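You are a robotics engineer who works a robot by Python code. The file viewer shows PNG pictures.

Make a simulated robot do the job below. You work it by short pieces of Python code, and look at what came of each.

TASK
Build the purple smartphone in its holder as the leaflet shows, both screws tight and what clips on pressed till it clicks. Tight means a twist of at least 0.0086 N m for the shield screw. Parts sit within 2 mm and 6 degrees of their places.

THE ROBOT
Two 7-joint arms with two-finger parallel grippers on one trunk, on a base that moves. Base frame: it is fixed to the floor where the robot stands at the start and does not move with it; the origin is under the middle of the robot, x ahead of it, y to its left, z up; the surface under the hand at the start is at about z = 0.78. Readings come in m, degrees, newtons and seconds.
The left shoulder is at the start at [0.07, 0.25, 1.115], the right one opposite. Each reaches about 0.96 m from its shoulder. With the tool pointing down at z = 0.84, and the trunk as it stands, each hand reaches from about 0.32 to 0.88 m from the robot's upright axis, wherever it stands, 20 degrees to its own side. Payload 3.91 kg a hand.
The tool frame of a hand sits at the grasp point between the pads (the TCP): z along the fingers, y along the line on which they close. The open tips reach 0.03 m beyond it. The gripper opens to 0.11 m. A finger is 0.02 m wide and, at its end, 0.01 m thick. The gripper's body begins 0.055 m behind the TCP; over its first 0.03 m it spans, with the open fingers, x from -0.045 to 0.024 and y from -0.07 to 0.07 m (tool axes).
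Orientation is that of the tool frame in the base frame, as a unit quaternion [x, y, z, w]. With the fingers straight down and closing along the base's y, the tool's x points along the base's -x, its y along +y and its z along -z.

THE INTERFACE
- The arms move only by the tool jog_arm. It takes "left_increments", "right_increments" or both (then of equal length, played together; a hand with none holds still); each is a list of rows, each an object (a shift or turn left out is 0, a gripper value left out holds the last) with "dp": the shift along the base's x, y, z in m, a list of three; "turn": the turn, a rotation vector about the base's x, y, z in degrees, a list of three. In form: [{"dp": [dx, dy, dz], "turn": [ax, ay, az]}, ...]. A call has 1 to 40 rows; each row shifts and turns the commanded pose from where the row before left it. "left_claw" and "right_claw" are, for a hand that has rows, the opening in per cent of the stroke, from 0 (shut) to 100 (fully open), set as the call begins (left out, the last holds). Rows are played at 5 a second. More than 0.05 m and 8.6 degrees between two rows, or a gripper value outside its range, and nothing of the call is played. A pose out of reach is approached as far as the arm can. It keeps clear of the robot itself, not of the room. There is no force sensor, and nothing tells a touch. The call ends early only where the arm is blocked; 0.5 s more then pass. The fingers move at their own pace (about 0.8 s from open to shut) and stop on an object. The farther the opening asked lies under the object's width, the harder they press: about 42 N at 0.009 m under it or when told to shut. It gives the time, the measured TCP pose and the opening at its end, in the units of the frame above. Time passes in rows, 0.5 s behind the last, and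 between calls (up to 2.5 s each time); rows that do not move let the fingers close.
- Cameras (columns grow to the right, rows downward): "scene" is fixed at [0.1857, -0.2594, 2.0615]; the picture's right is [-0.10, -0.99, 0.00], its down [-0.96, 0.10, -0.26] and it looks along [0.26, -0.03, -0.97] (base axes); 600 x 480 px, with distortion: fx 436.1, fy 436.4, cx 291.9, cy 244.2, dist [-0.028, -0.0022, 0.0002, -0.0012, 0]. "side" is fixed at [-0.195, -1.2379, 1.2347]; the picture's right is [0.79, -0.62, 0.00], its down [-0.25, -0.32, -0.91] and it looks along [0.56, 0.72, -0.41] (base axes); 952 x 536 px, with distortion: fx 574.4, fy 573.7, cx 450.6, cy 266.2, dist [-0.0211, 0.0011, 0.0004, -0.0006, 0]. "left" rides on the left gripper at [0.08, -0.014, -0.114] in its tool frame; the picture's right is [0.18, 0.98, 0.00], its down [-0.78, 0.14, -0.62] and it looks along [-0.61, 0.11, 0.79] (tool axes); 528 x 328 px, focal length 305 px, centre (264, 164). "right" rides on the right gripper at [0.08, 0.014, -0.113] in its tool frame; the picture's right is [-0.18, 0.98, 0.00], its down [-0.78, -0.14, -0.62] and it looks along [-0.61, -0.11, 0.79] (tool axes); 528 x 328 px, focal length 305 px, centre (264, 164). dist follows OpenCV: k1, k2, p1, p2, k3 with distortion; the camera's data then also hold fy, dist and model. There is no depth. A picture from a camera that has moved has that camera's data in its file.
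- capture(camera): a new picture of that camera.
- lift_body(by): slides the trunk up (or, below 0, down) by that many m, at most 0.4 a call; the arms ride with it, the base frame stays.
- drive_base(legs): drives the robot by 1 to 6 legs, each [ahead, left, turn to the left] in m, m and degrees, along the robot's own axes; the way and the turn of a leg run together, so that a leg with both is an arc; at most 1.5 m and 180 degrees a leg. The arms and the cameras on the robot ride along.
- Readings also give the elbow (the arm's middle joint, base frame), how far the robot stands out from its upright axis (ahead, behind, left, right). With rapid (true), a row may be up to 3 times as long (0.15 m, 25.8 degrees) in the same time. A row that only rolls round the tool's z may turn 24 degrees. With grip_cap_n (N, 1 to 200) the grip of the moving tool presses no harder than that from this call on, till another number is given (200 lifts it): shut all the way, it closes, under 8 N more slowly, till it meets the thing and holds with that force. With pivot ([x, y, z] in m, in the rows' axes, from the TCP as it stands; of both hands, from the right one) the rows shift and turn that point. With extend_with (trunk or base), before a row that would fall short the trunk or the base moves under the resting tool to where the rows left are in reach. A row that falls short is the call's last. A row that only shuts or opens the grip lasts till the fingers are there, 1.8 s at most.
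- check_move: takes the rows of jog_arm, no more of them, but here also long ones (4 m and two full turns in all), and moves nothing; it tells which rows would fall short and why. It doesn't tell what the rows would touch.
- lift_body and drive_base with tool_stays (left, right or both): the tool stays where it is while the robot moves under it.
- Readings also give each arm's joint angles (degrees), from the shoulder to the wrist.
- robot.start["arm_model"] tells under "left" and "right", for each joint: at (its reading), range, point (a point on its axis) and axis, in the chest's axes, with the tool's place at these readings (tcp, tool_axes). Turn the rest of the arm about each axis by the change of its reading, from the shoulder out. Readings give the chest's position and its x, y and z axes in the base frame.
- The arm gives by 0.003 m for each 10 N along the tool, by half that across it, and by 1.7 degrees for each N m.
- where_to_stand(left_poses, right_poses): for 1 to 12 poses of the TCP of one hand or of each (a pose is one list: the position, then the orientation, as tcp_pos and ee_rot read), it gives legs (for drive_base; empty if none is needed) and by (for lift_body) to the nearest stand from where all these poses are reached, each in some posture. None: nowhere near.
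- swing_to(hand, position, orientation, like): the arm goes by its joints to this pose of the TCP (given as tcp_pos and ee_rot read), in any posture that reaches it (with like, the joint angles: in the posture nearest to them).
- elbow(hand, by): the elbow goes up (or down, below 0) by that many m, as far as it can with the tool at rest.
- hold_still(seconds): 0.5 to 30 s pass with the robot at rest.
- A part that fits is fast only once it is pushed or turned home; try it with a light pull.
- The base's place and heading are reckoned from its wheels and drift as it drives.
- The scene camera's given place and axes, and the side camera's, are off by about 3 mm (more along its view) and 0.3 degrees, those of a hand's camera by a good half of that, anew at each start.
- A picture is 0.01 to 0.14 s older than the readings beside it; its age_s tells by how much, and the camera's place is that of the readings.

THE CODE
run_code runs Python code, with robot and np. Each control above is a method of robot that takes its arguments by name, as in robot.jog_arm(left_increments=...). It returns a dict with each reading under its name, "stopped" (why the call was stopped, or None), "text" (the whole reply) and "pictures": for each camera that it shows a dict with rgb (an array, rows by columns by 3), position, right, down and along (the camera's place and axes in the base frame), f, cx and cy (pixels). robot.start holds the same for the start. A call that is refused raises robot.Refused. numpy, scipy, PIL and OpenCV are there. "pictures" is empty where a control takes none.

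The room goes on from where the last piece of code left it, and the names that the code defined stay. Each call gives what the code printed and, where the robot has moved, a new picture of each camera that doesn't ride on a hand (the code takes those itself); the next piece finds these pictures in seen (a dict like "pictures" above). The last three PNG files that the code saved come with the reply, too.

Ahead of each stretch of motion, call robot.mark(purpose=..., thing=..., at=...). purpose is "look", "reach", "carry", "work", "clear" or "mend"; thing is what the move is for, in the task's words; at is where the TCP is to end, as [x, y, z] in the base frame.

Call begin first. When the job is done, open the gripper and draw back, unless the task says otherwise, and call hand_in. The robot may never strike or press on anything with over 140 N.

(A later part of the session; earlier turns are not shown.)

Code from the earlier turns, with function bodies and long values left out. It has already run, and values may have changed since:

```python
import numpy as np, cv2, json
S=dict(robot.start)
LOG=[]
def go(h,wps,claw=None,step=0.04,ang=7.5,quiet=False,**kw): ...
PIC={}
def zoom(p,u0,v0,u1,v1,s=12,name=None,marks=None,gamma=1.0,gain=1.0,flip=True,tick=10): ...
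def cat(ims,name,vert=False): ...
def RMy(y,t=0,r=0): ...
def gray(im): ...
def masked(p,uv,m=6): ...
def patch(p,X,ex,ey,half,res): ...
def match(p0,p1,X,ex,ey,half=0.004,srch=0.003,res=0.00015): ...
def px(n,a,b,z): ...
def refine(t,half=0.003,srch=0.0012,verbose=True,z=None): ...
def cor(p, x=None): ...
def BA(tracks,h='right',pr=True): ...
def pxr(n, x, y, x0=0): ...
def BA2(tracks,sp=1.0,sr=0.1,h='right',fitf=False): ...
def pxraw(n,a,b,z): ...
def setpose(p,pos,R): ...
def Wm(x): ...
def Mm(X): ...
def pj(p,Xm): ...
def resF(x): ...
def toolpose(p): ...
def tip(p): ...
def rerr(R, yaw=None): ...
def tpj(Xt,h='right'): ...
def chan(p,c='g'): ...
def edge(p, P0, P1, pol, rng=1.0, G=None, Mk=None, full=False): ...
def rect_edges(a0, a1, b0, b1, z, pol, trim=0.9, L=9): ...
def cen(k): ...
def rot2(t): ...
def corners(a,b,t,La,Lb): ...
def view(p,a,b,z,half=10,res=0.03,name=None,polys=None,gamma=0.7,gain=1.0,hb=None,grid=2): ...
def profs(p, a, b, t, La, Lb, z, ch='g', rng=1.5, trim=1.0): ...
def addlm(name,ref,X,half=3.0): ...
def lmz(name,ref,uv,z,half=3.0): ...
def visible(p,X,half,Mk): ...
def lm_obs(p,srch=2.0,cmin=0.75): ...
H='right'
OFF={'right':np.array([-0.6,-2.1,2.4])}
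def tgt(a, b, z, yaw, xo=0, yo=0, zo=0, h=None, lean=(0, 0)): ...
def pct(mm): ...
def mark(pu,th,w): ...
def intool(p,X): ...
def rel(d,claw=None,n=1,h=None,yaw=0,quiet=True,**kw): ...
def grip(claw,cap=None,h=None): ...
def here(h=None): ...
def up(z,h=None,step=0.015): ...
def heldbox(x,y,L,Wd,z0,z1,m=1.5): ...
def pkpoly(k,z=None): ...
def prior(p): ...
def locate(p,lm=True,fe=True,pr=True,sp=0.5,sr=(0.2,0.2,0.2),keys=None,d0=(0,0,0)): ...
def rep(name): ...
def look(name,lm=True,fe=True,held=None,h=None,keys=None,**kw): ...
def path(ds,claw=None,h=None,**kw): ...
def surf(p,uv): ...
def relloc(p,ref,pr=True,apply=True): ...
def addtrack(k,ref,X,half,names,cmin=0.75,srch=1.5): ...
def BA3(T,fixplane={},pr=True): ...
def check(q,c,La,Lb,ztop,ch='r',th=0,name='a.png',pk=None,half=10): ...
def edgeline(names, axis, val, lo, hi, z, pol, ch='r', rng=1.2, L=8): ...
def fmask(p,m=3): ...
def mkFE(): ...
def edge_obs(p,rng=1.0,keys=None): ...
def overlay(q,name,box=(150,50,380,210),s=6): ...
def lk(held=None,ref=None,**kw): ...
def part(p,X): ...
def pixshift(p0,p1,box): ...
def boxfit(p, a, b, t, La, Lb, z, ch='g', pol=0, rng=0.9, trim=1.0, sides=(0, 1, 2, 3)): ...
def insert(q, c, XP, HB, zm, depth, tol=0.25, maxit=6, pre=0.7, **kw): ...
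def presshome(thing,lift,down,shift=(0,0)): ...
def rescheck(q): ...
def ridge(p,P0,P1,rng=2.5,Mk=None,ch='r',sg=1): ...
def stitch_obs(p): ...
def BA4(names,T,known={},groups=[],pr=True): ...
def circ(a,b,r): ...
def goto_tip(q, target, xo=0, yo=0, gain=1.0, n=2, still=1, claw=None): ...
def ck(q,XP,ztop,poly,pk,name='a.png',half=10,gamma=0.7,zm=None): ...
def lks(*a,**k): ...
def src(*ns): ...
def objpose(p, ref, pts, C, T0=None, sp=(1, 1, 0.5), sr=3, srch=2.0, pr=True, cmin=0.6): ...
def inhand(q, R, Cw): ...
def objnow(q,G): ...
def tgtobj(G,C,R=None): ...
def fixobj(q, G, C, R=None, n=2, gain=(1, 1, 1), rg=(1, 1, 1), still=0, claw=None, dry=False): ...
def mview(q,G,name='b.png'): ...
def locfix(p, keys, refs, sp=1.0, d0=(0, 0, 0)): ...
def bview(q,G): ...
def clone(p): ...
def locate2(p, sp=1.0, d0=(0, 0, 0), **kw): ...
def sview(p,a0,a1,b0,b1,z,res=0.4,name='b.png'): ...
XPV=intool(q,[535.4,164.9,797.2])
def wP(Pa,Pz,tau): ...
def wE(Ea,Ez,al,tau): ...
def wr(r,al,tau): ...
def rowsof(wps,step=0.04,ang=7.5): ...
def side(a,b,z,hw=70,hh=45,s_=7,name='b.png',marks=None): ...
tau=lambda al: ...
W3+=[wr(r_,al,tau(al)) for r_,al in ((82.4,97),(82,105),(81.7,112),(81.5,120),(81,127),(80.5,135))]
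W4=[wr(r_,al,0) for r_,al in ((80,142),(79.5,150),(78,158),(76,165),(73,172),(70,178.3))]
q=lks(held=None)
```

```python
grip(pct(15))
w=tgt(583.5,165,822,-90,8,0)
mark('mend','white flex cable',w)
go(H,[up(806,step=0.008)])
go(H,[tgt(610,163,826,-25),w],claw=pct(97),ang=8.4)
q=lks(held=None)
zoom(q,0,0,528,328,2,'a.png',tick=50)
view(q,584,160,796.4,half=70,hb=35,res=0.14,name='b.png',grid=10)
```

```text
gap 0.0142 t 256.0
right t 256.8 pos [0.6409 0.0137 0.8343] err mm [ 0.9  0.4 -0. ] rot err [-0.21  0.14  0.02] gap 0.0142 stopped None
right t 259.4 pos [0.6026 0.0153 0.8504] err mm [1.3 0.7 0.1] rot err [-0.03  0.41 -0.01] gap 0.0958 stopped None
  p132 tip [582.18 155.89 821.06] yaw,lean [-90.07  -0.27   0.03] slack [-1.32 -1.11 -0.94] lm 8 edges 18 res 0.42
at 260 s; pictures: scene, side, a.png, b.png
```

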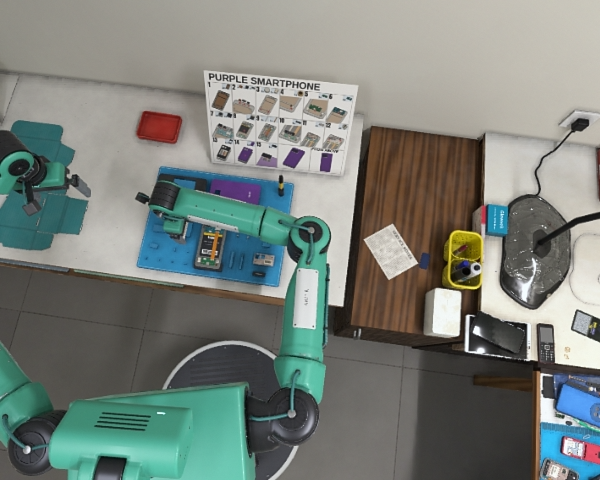

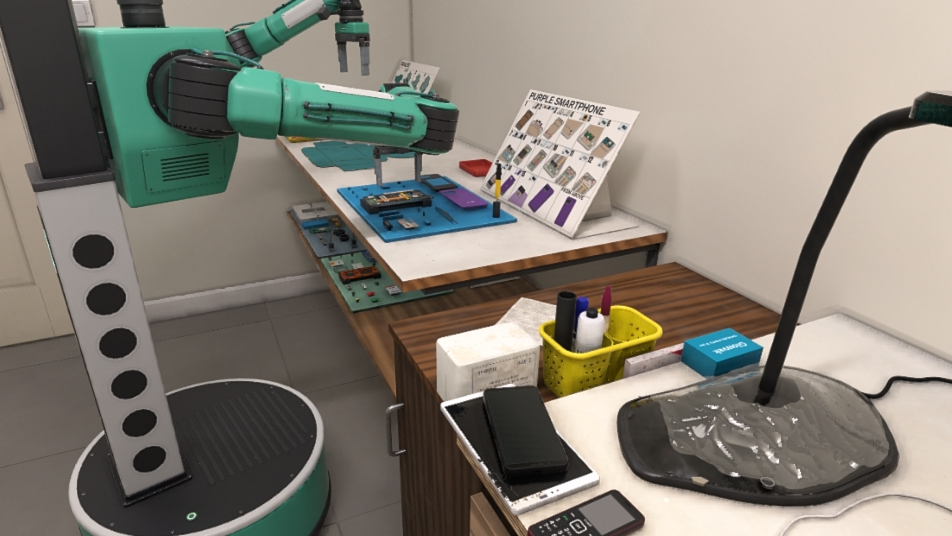

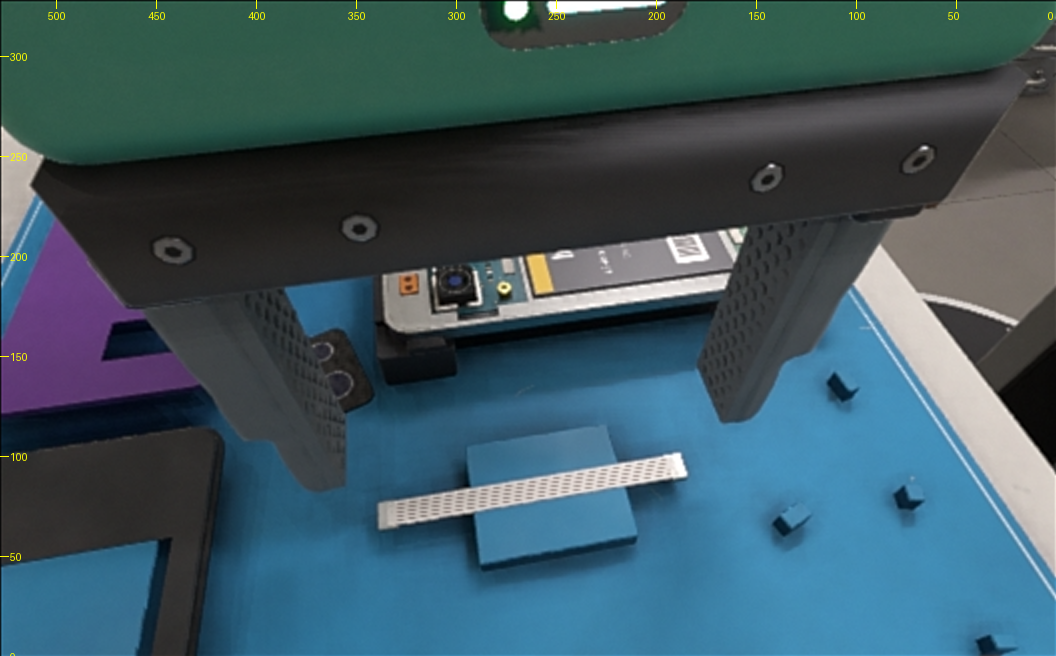

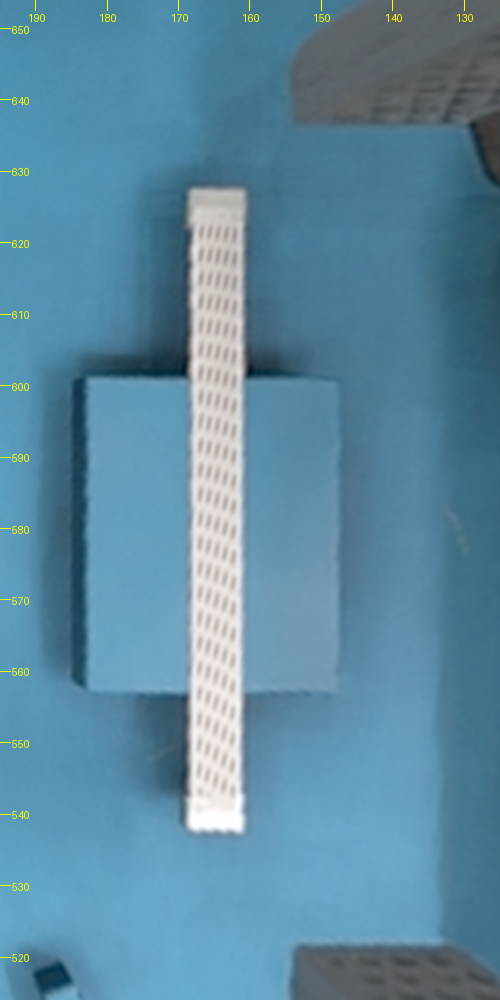

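```python
for l in LOG:
    if 185<l[6]<232:
        t_=Mm(l[1]+l[2].apply([0,0,0.03])); m_=Mm(l[3]+l[4].apply([0,0,0.03]))
        print(l[6],t_.round(1),(m_-t_).round(1),rerr(l[2]).round(1),round(l[5]*1000,1))
for k in range(100,122):
    p=PIC['p%d'%k]; print(k,tip(p).round(2),p['d'].round(2),round(p['gap']*1000,1))
```

```text
185.7 [575.9 166.8 796.6] [ 2.3 -0.6 -0.1] [-90.   0.   0.] 70.9
187.8 [533.4  78.2 811.8] [ 1.5 -0.5  1.1] [-89.8  -0.   -0.4] 71.2
188.7 [533.6  77.1 811. ] [ 2.4 -0.2  0.4] [-89.7  -0.   -0. ] 71.2
190.4 [533.8  77.4 809.4] [ 2.2 -1.5  2.9] [-89.7  -0.   -0. ] 71.2
191.3 [533.   77.4 809. ] [ 1.3 -0.2  0.6] [-89.7  -0.   -0. ] 71.2
192.4 [533.   77.4 809.3] [ 1.8  0.1 -0.2] [-89.7  -0.   -0. ] 75.3
193.5 [533.   77.4 813.5] [ 1.7 -1.5  0.9] [-89.7  -0.   -0. ] 75.3
198.8 [533.3  77.4 807.9] [ 1.8 -1.9  1.4] [-89.7  -0.   -0. ] 12.4
200.2 [533.3  75.4 818.9] [ 1.5 -0.4  0. ] [-89.7  -0.   -0. ] 12.4
204.0 [501.2 -16.5 800.6] [ 1.7 -0.3  0.6] [0.3 0.  0. ] 14.2
205.7 [501.8 -18.9 795.2] [ 0.6 -0.  -0.3] [0.3 0.  0. ] 10.3
207.2 [501.8 -18.9 795.2] [ 0.4 -0.3  0.1] [0.3 0.  0. ] 4.9
209.0 [501.8 -18.9 795.2] [ 0.5 -0.2 -0.4] [0.3 0.  0. ] 7.6
210.2 [501.8 -18.9 805.2] [2.4 1.4 0.9] [0.3 0.  0. ] 7.6
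213.4 [506.3   6.8 799.8] [ 0.5  0.1 -0.9] [-90.  -0.   0.] 96.2
214.5 [506.9   7.2 795.6] [ 1.1 -0.6  1. ] [-90.  -0.   0.] 92.3
216.1 [506.9   7.2 795.6] [ 0.8 -0.8  0.4] [-90.  -0.   0.] 89.9
217.6 [506.9   7.2 805.6] [ 1.1 -0.8  2. ] [-90.  -0.   0.] 90.0
219.0 [532.4  65.  812.8] [2.  0.5 0.4] [-90.   0.  -0.] 90.0
220.2 [532.5  64.3 809.5] [1.5 0.3 1.2] [-89.8   0.   -0. ] 90.0
221.2 [532.5  64.3 809.5] [1.3 0.7 1.1] [-89.8   0.   -0. ] 93.8
222.3 [532.7  64.9 813.7] [1.2 0.6 0.5] [-89.8   0.   -0. ] 93.9
224.6 [532.7  65.5 807.9] [ 1.6 -0.6  3.4] [-89.8   0.   -0. ] 75.9
225.6 [532.7  65.5 806.3] [ 1.6 -0.5  5. ] [-89.8   0.   -0. ] 75.9
226.5 [532.7  65.5 814.8] [ 1.4 -0.7  0.8] [-89.8   0.   -0. ] 76.0
230.4 [549.4  -7.8 792.8] [2.8 1.7 0.8] [-180.   -0.   -0.] 27.0
100 [536.21  75.48 811.95] [ 2.57 -1.65  1.  ] 71.2
101 [536.56  75.73 811.13] [ 2.72 -1.65  1.78] 71.2
102 [536.17  75.95 809.85] [ 3.13 -1.44  0.9 ] 71.2
103 [536.1   76.39 810.26] [ 3.05 -0.99  1.01] 75.3
104 [536.36  75.75 811.37] [ 3.01 -1.63  3.52] 12.4
105 [504.34 -16.81 802.32] [ 3.14 -0.31  1.72] 14.2
106 [504.93 -18.76 796.58] [3.17 0.13 1.37] 10.3
107 [504.96 -19.28 796.7 ] [ 3.2  -0.39  1.49] 4.9
108 [504.97 -18.99 796.52] [ 3.22 -0.1   1.31] 7.6
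109 [508.75   5.92 800.55] [ 2.49 -0.84  0.74] 96.2
110 [509.65   5.94 796.07] [ 2.74 -1.29  0.51] 92.3
111 [509.06   5.55 796.16] [ 2.15 -1.68  0.6 ] 90.0
112 [509.23   6.45 807.2 ] [ 2.32 -0.79  1.64] 90.0
113 [535.33  64.07 814.44] [ 2.92 -0.94  1.64] 90.0
114 [535.32  63.29 811.41] [ 2.82 -1.02  1.9 ] 90.0
115 [534.26  63.78 811.26] [ 1.77 -0.53  1.76] 93.8
116 [534.6   64.78 811.91] [ 1.91 -0.73  4.  ] 75.9
117 [534.61  64.78 811.9 ] [ 1.92 -0.73  5.59] 75.9
118 [534.7   64.64 817.1 ] [ 2.01 -0.87  2.29] 76.0
119 [550.88  -7.28 793.73] [1.48 0.57 0.93] 14.8
120 [551.05  -9.05 789.5 ] [0.73 0.71 1.07] 10.2
121 [550.99  -9.73 789.34] [0.67 0.03 0.91] 6.9
at 260 s; pictures: none, as the robot has not moved
```

```python
OFF[H]=np.array([2.3,-1.4,0.8])
w=tgt(582.6,164.7,795.0,-90.2,8,0)
mark('mend','white flex cable',w)
go(H,[tgt(582.6,164.7,803,-90.2,8,0),tgt(582.6,164.7,798.5,-90.2,8,0)+(0.005,)],claw=pct(94))
q=lks(held=None)
print(part(q,[8,0,30]))
v1=view(q,582.6,162,796.5,half=55,hb=18,res=0.1,grid=5); v1.save('b.png')
zoom(q,100,0,428,220,3,'a.png',tick=50)
```

```text
right t 260.8 pos [0.6017 0.016  0.8269] err mm [ 0.5  0.9 -0.8] rot err [ 0.04  0.32 -0.22] gap 0.0921 stopped None
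  p133 tip [581.82 157.13 799.13] yaw,lean [-90.47  -0.34  -0.07] slack [-0.75  0.43  0.63] lm 3 edges 17 res 0.36
[581.8859 165.1285 799.1195]
at 261 s; pictures: scene, side, b.png, a.png
```

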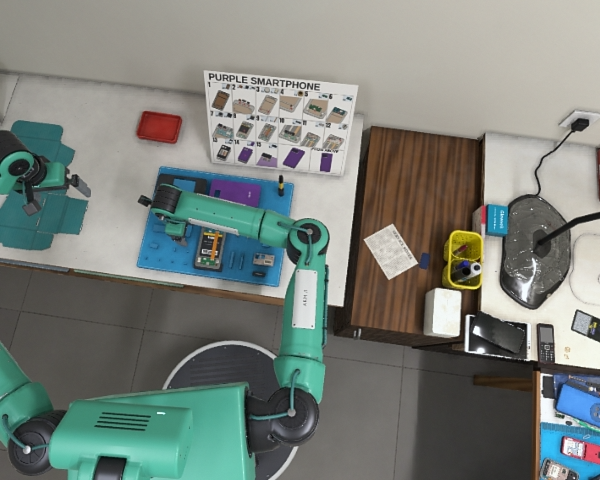

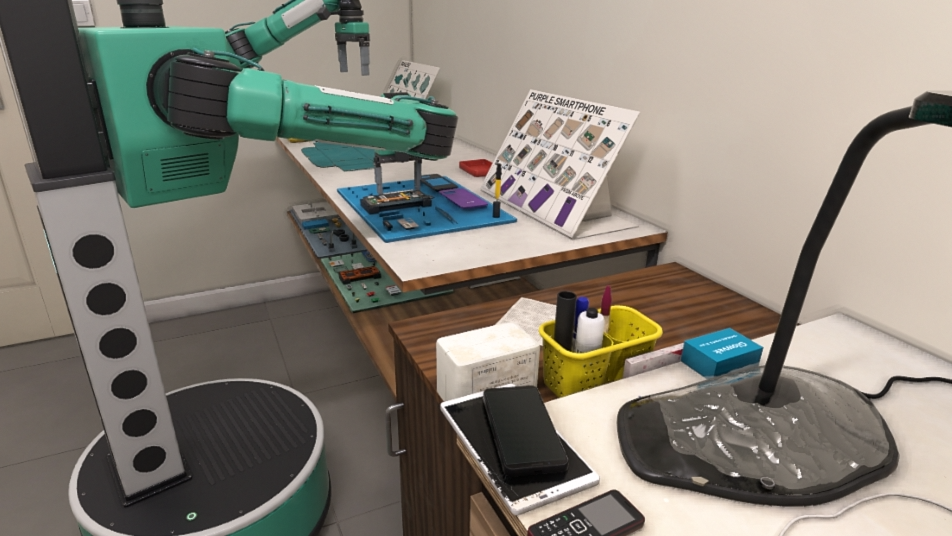

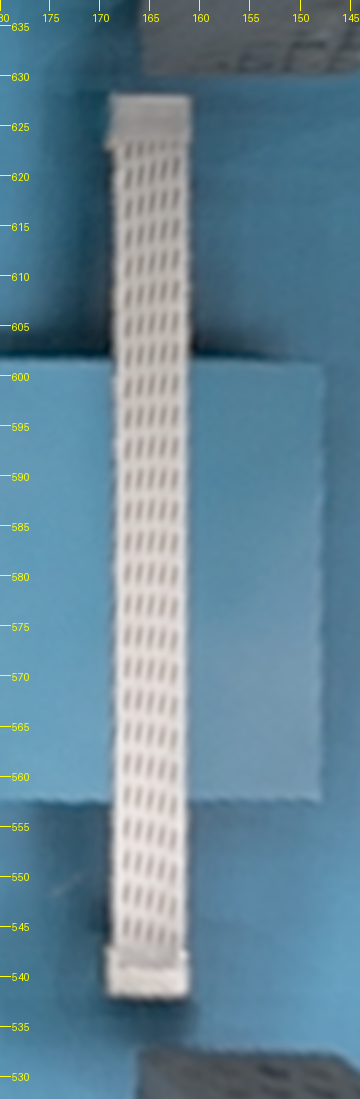

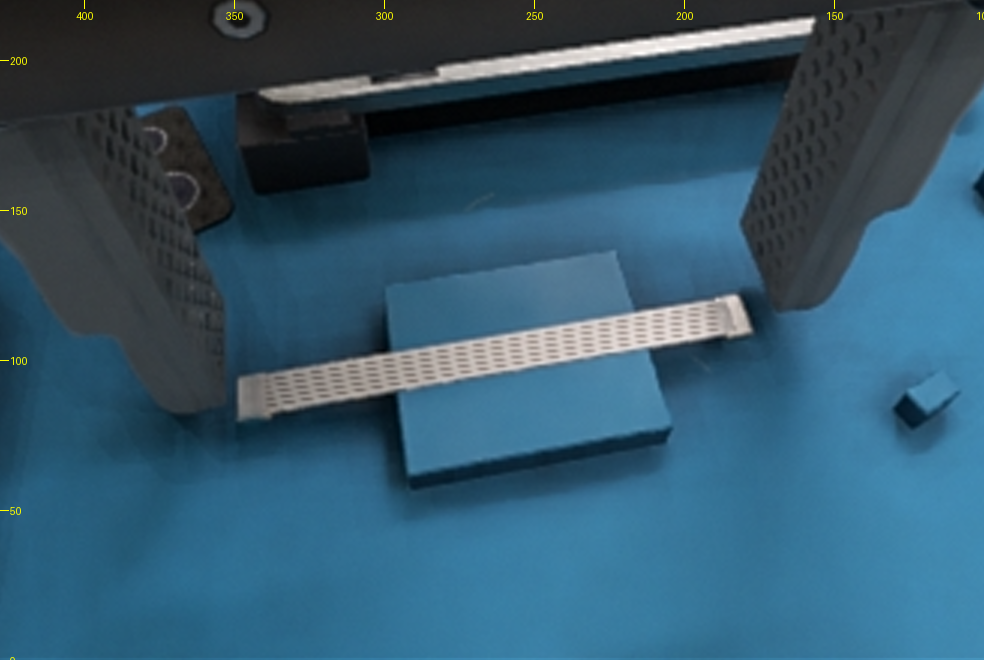

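```python
goto_tip(q,[582.95,165.0,795.0],8,0,n=2)
q=lks(held=None); print(part(q,[8,0,30]),S['right_finger_gap'])
v1=view(q,582.6,162,796.5,half=55,hb=18,res=0.1,grid=5); v1.save('b.png')
```

```text
p134 tip [583.12 157.26 794.79] yaw,lean [-90.48  -0.61  -0.08] slack [-0.51  0.69  0.41] lm 3 edges 0 res 0.5
[583.1911 165.2638 794.7789] 0.0939
at 263 s; pictures: scene, side, b.png
```

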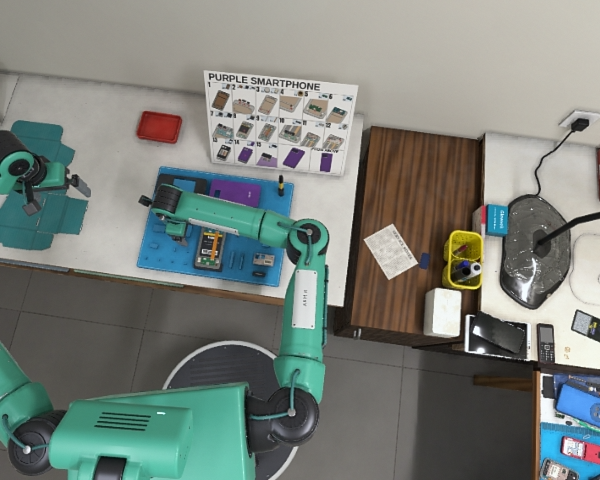

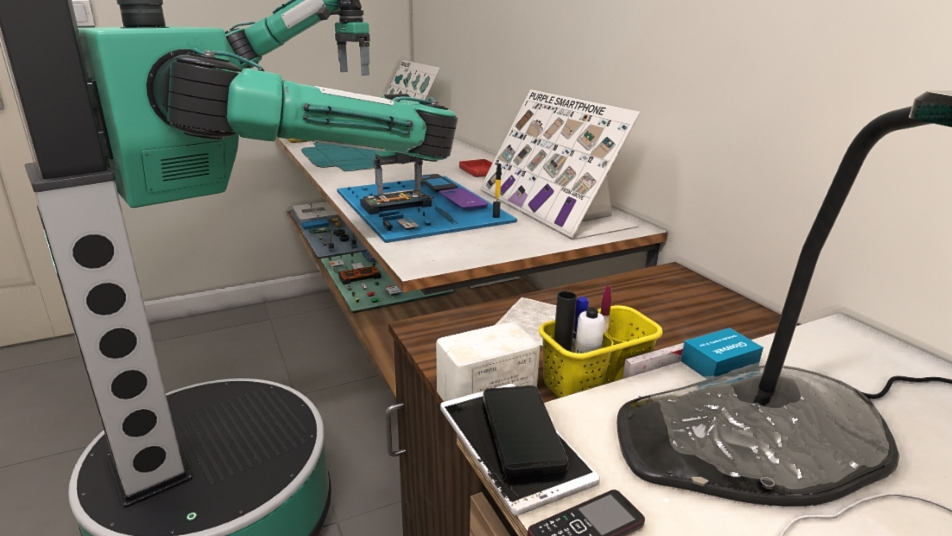

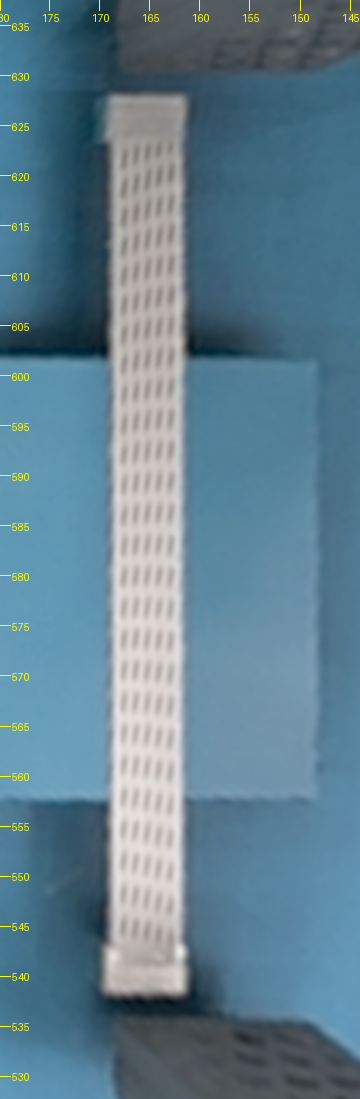

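```python
grip(pct(87.6),6)
q=lk(held=None); qg=q
v1=view(q,582.6,162,796.9,half=55,hb=18,res=0.1,grid=5)
v0=view(PIC['p134'],582.6,162,796.9,half=55,hb=18,res=0.1,grid=5)
cat([v0,v1],'b.png')
```

```text
gap 0.0902 t 263.8
  p135 tip [583.74 156.3  794.41] yaw,lean [-90.65  -0.12  -0.29] slack [ 0.1  -0.27  0.03] lm 2 edges 0 res 0.73
at 264 s; pictures: scene, side, b.png
```

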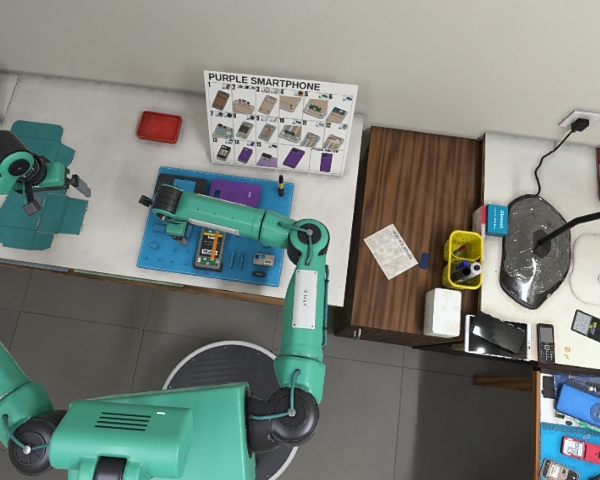

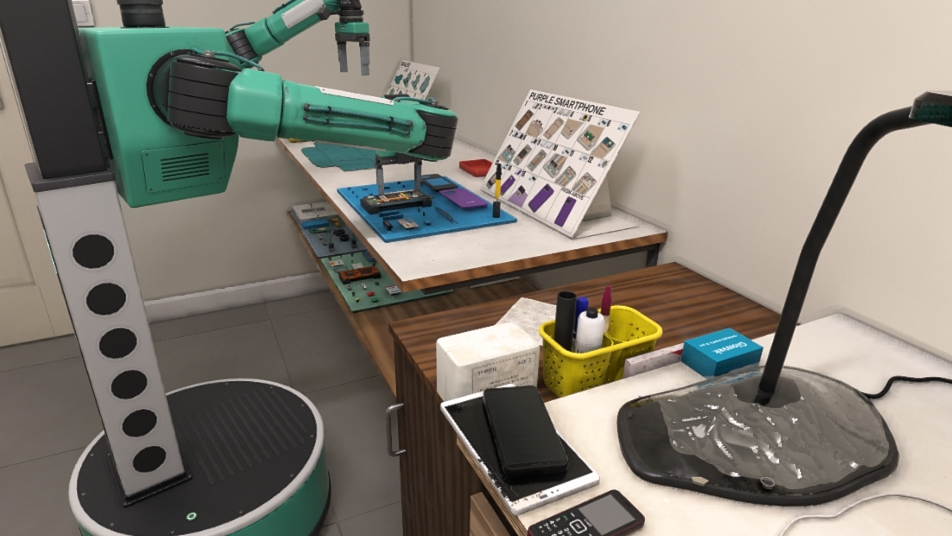

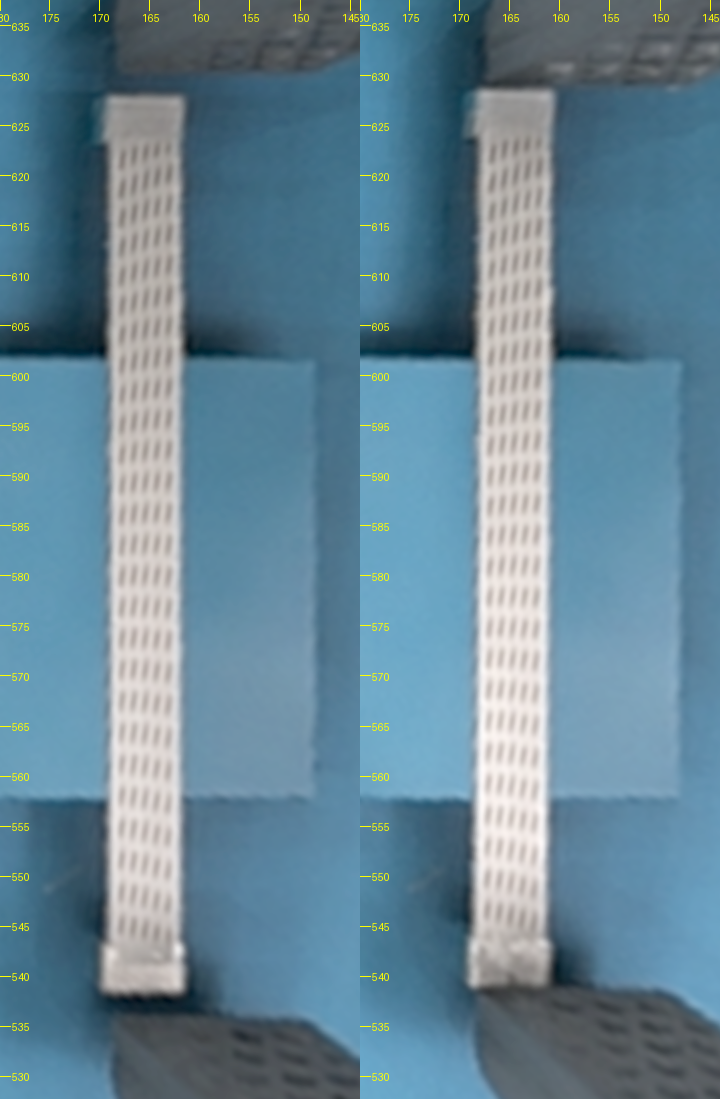

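```python
XWF=np.array([8.3,0,27.6])
OFF[H]=np.array([2.7,-1.1,1.5])
w=tgt(535.4,87.0,815.5,-89.9,8.3,0)
mark('carry','white flex cable',tgt(535.4,87.0,811.5,-89.9,8.3,0))
go(H,[up(808,step=0.007),tgt(572,146,823,-90,8.3,0),tgt(540,95,822,-90,8.3,0),w+(0.008,)])
q=lks(held=heldbox(8.3,0,8,90,27.6,30))
print(part(q,XWF),S['right_finger_gap'])
view(q,535.4,84,part(q,XWF)[2],half=60,hb=20,res=0.1,grid=5,name='b.png')
zoom(q,100,0,428,220,3,'a.png',tick=50)
```

```text
right t 265.7 pos [ 0.537  -0.0492  0.8447] err mm [0.6 0.4 0.7] rot err [-0.28  0.36  0.05] gap 0.0902 stopped None
  p136 tip [534.84  80.22 817.32] yaw,lean [-89.79   0.34   0.36] slack [-0.58  1.52  1.82] lm 12 edges 54 res 0.54
[534.7902  88.5061 819.7677] 0.0902
at 266 s; pictures: scene, side, b.png, a.png
```

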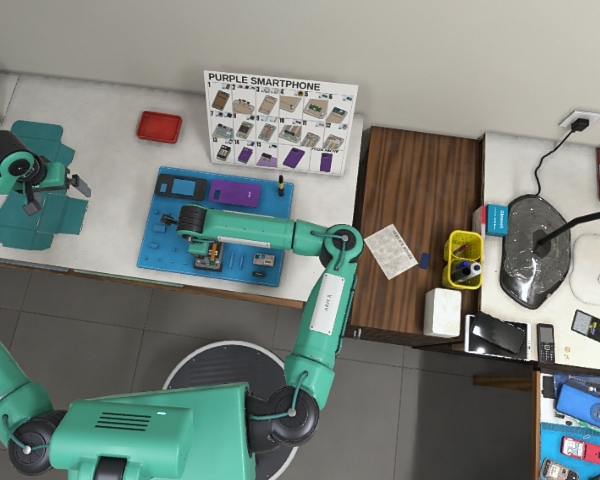

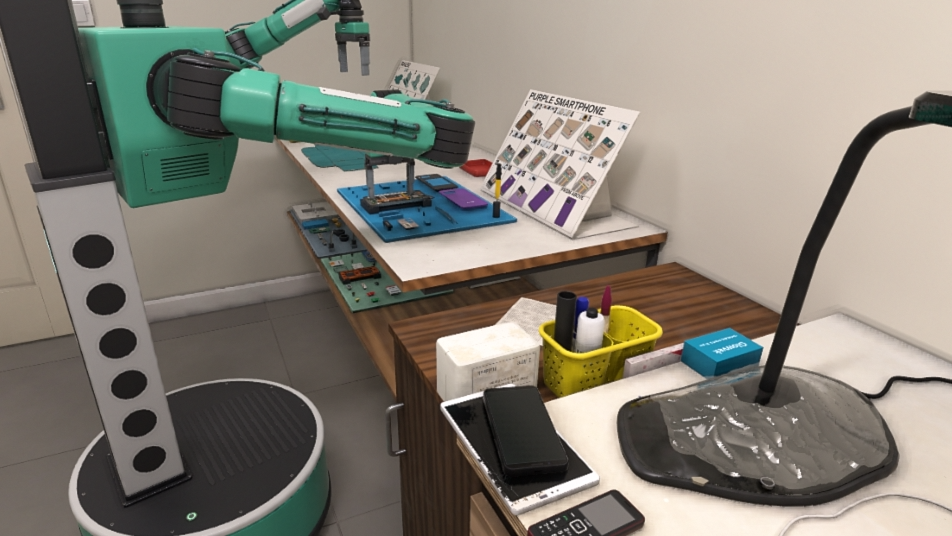

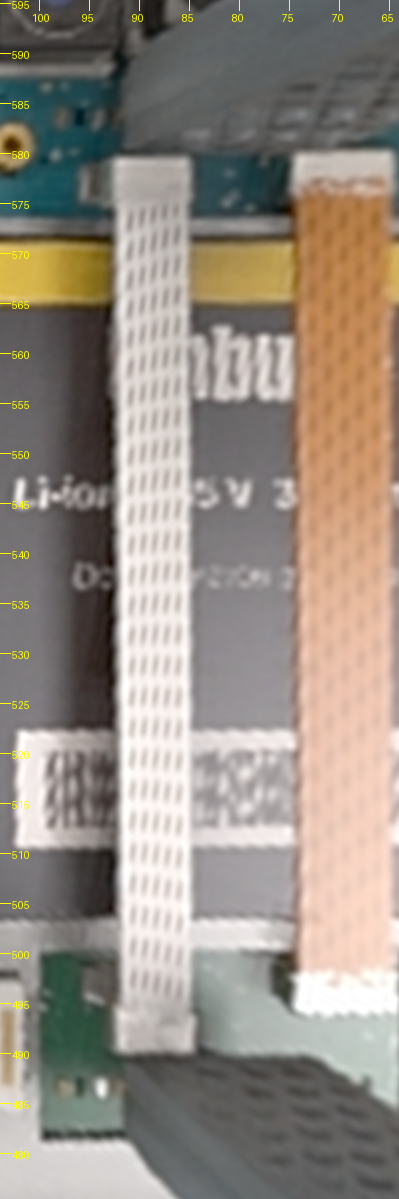

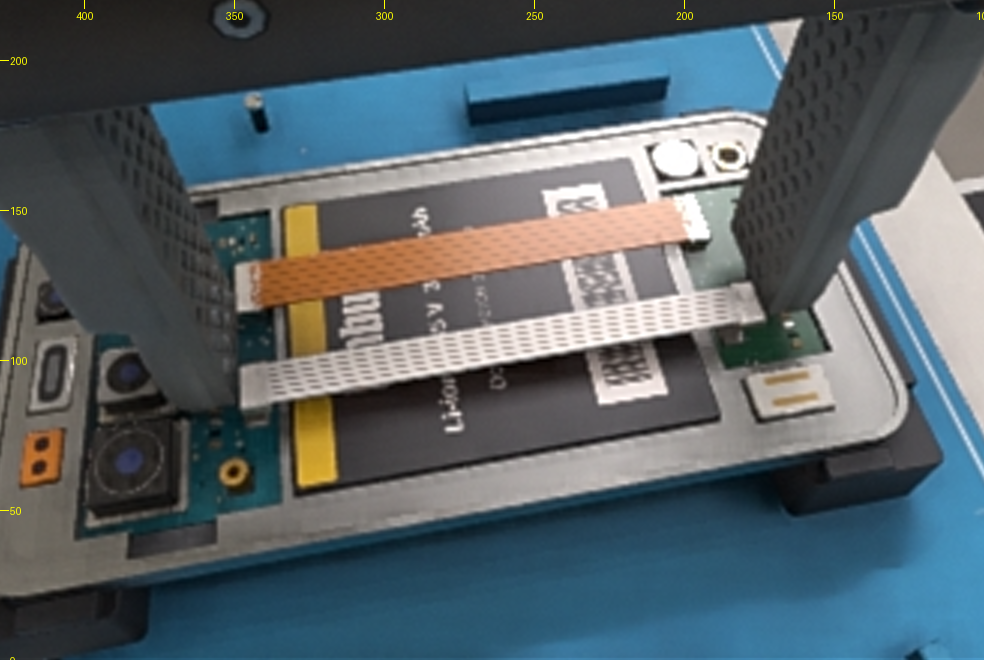

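```python
goto_tip(q,[535.4,87.0,813.6],8.3,0,n=2)
q=lks(held=heldbox(8.3,0,8,90,27.6,30),d0=q['d']-OFF[H])
print(part(q,XWF),S['right_finger_gap'])
view(q,535.4,84,part(q,XWF)[2],half=60,hb=20,res=0.1,grid=5,name='b.png')
zoom(q,100,0,428,220,3,'a.png',tick=50)
```

```text
p137 tip [534.97  78.16 811.61] yaw,lean [-89.93   0.12  -0.89] slack [-1.04  0.98 -0.12] lm 13 edges 55 res 0.52
[534.9523  86.496  813.8786] 0.0902
at 267 s; pictures: scene, side, b.png, a.png
```

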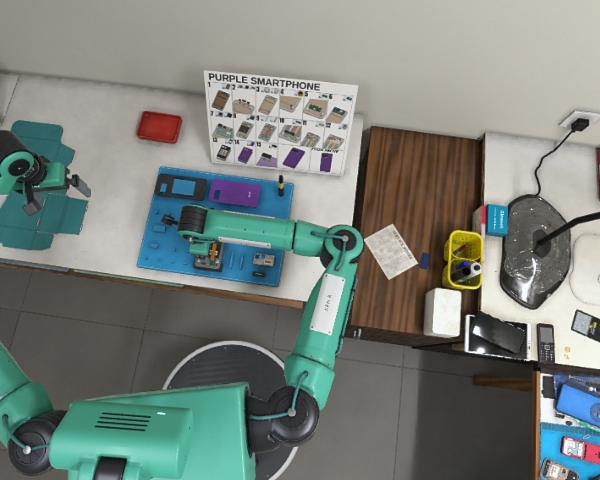

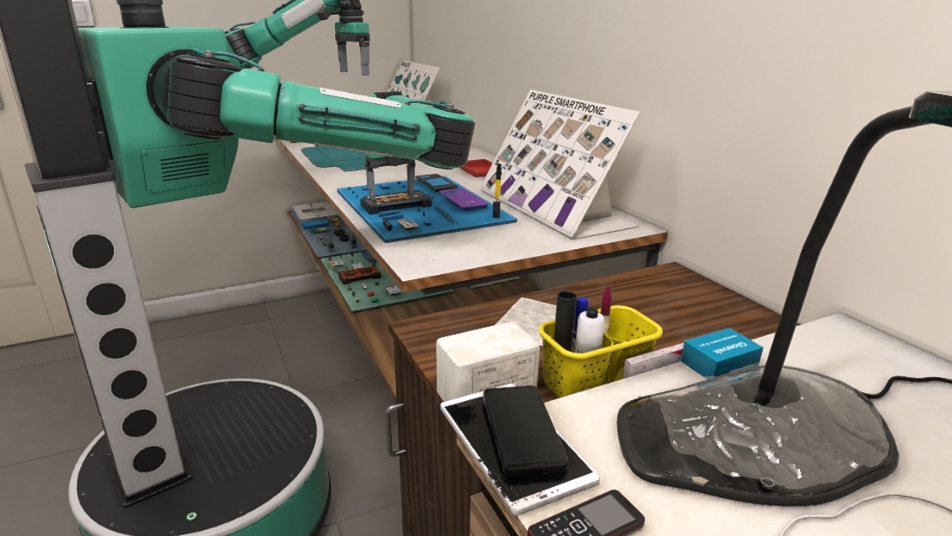

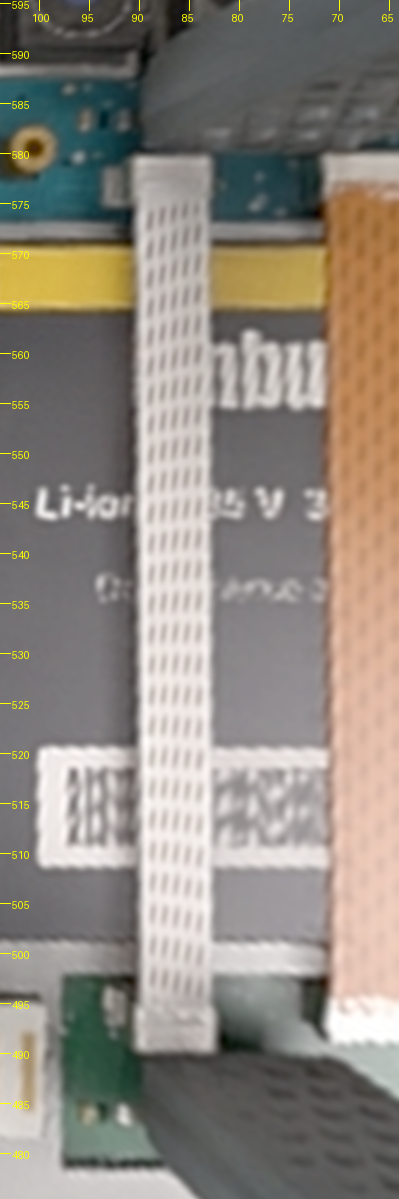

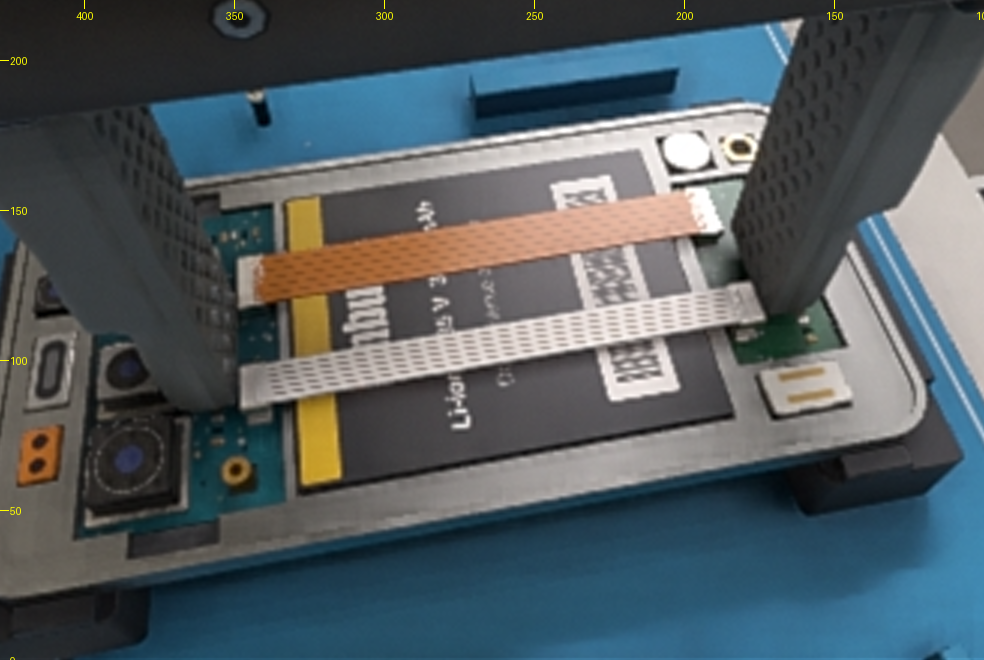

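```python
path([(0.4,0.6,-1.0),(0,0,0)])
l=LOG[-1]; print((Mm(l[3]+l[4].apply([0,0,0.03]))-Mm(l[1]+l[2].apply([0,0,0.03]))).round(2),rerr(l[4]).round(2))
q=lks(held=heldbox(8.3,0,8,90,27.6,30),d0=q['d']-OFF[H])
print(part(q,XWF),S['right_finger_gap'])
view(q,535.4,84,part(q,XWF)[2],half=60,hb=20,res=0.1,grid=5,name='b.png')
zoom(q,100,0,428,220,3,'a.png',tick=50)
```

```text
[ 0.48 -0.49  0.97] [-89.85   0.18  -0.14]
  p138 tip [534.99  78.13 811.35] yaw,lean [-89.92   0.29  -0.88] slack [-1.42  0.35  0.62] lm 13 edges 55 res 0.45
[534.9638  86.4651 813.6231] 0.0902
at 268 s; pictures: scene, side, b.png, a.png
```

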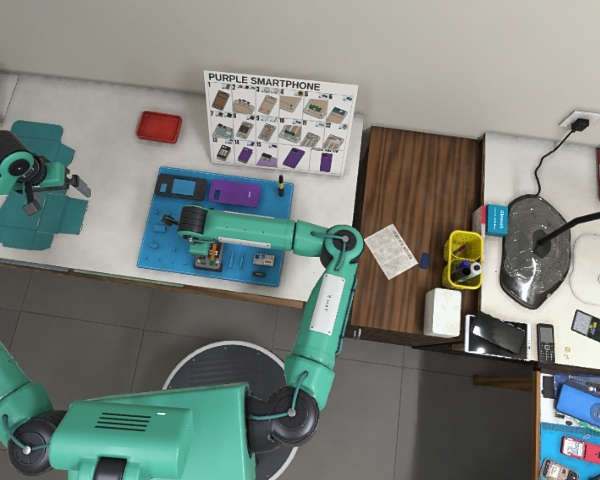

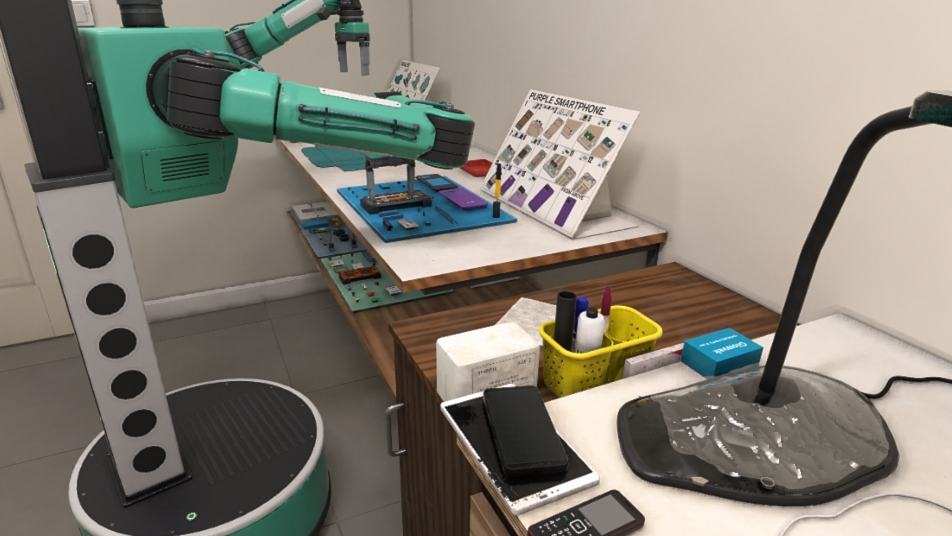

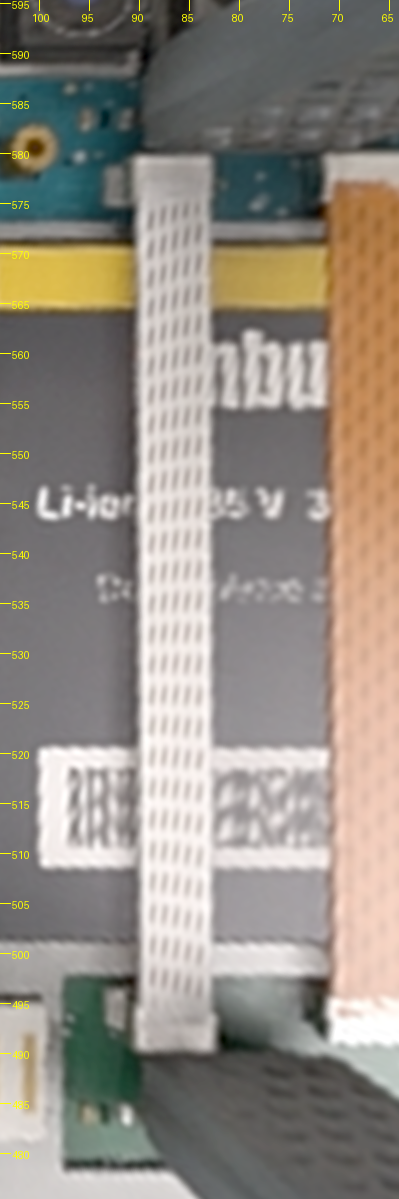

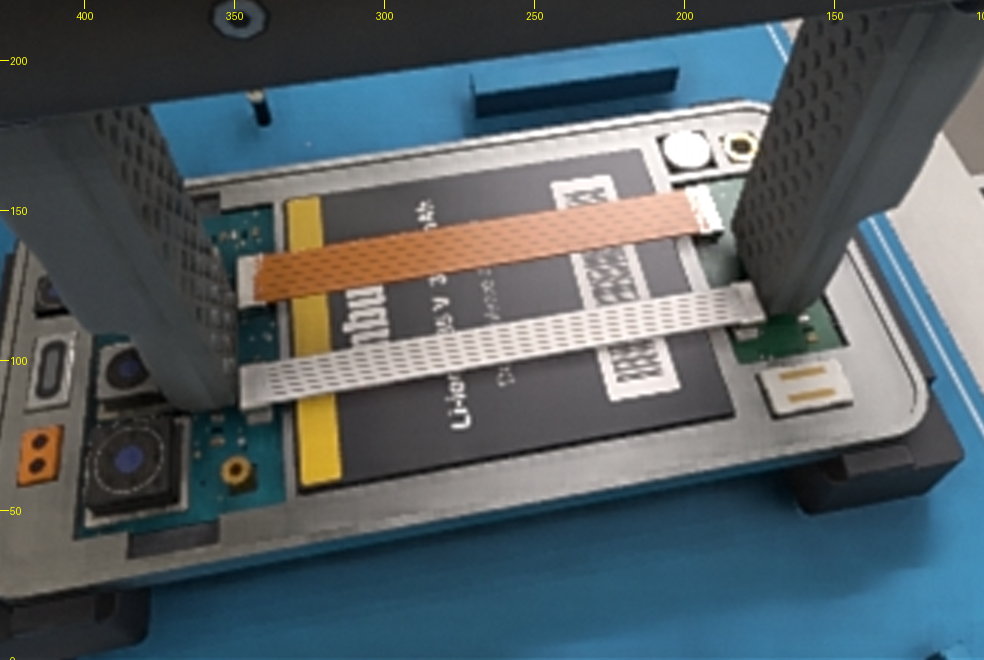

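```python
grip(pct(93.2))
q=lk(held=heldbox(8.3,0,8,90,27.6,30),d0=q['d']-OFF[H])
v0=view(PIC['p138'],535.4,78,813.5,half=55,hb=20,res=0.1,grid=5)
v1=view(q,535.4,78,813.5,half=55,hb=20,res=0.1,grid=5)
cat([v0,v1],'b.png')
zoom(q,100,0,428,220,3,'a.png',tick=50)
```

```text
gap 0.0944 t 269.3
  p139 tip [535.04  77.97 811.01] yaw,lean [-89.78   0.27  -1.14] slack [-1.38  0.19  0.28] lm 13 edges 54 res 0.51
at 269 s; pictures: scene, side, b.png, a.png
```

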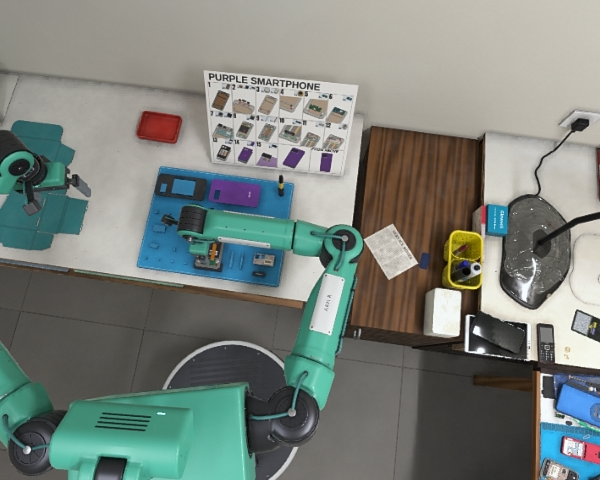

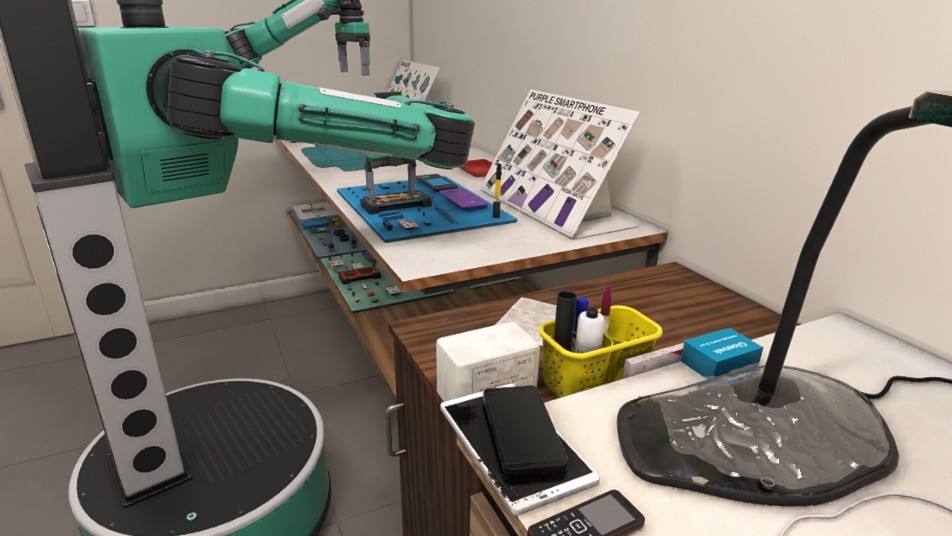

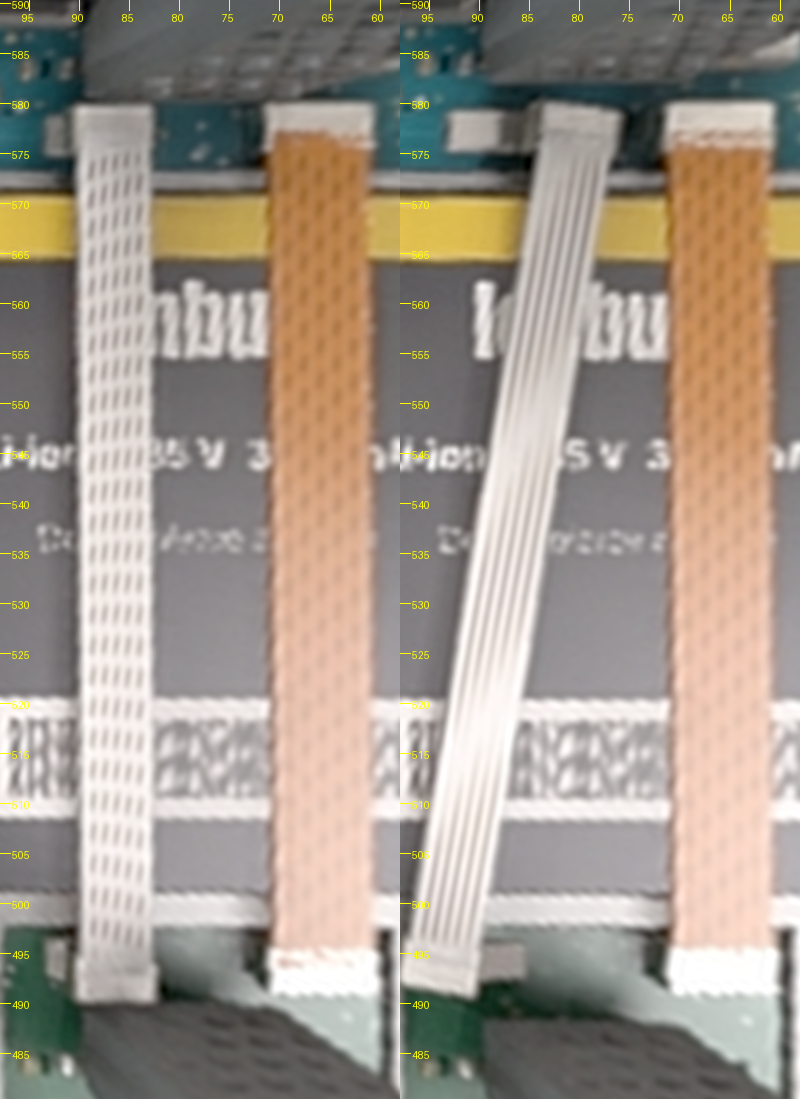

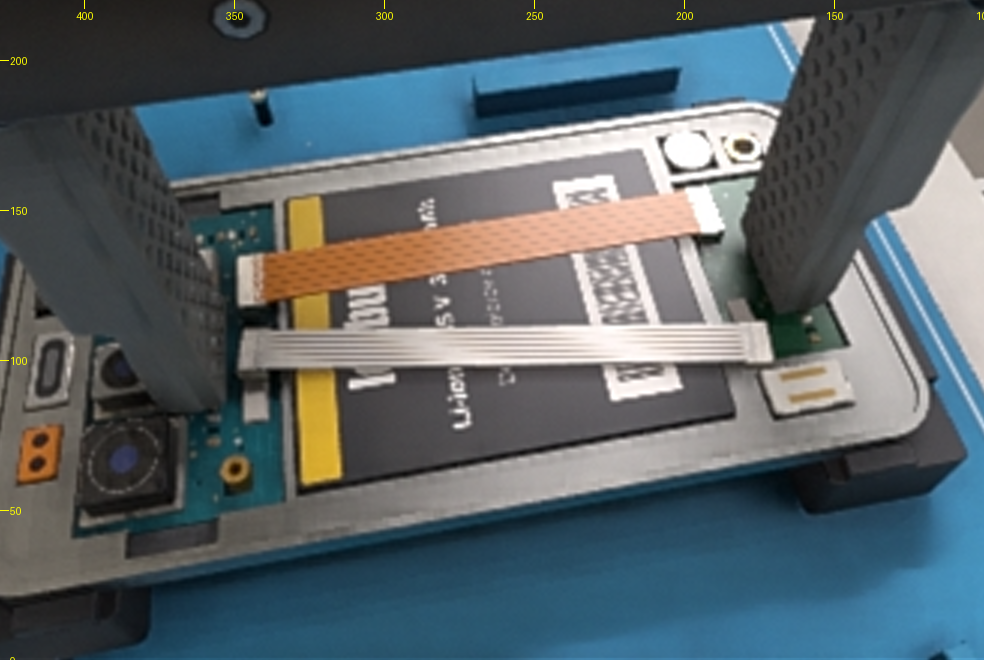

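```python
q=lks(held=heldbox(8.3,0,30,90,27.6,30),d0=q['d']-OFF[H])
v0=view(PIC['p139'],535.4,82,812.2,half=55,hb=24,res=0.1,grid=5)
v1=view(q,535.4,82,812.2,half=55,hb=24,res=0.1,grid=5)
cat([v0,v1],'b.png')
zoom(q,140,50,380,170,4,'a.png',tick=50)
side(535,87,812,hw=40,hh=20,s_=12,name='c.png')
```

```text
p140 tip [534.84  77.95 811.05] yaw,lean [-89.81   0.27  -0.79] slack [-1.57  0.17  0.32] lm 13 edges 53 res 0.54
at 270 s; pictures: scene, side, b.png, a.png, c.png
```

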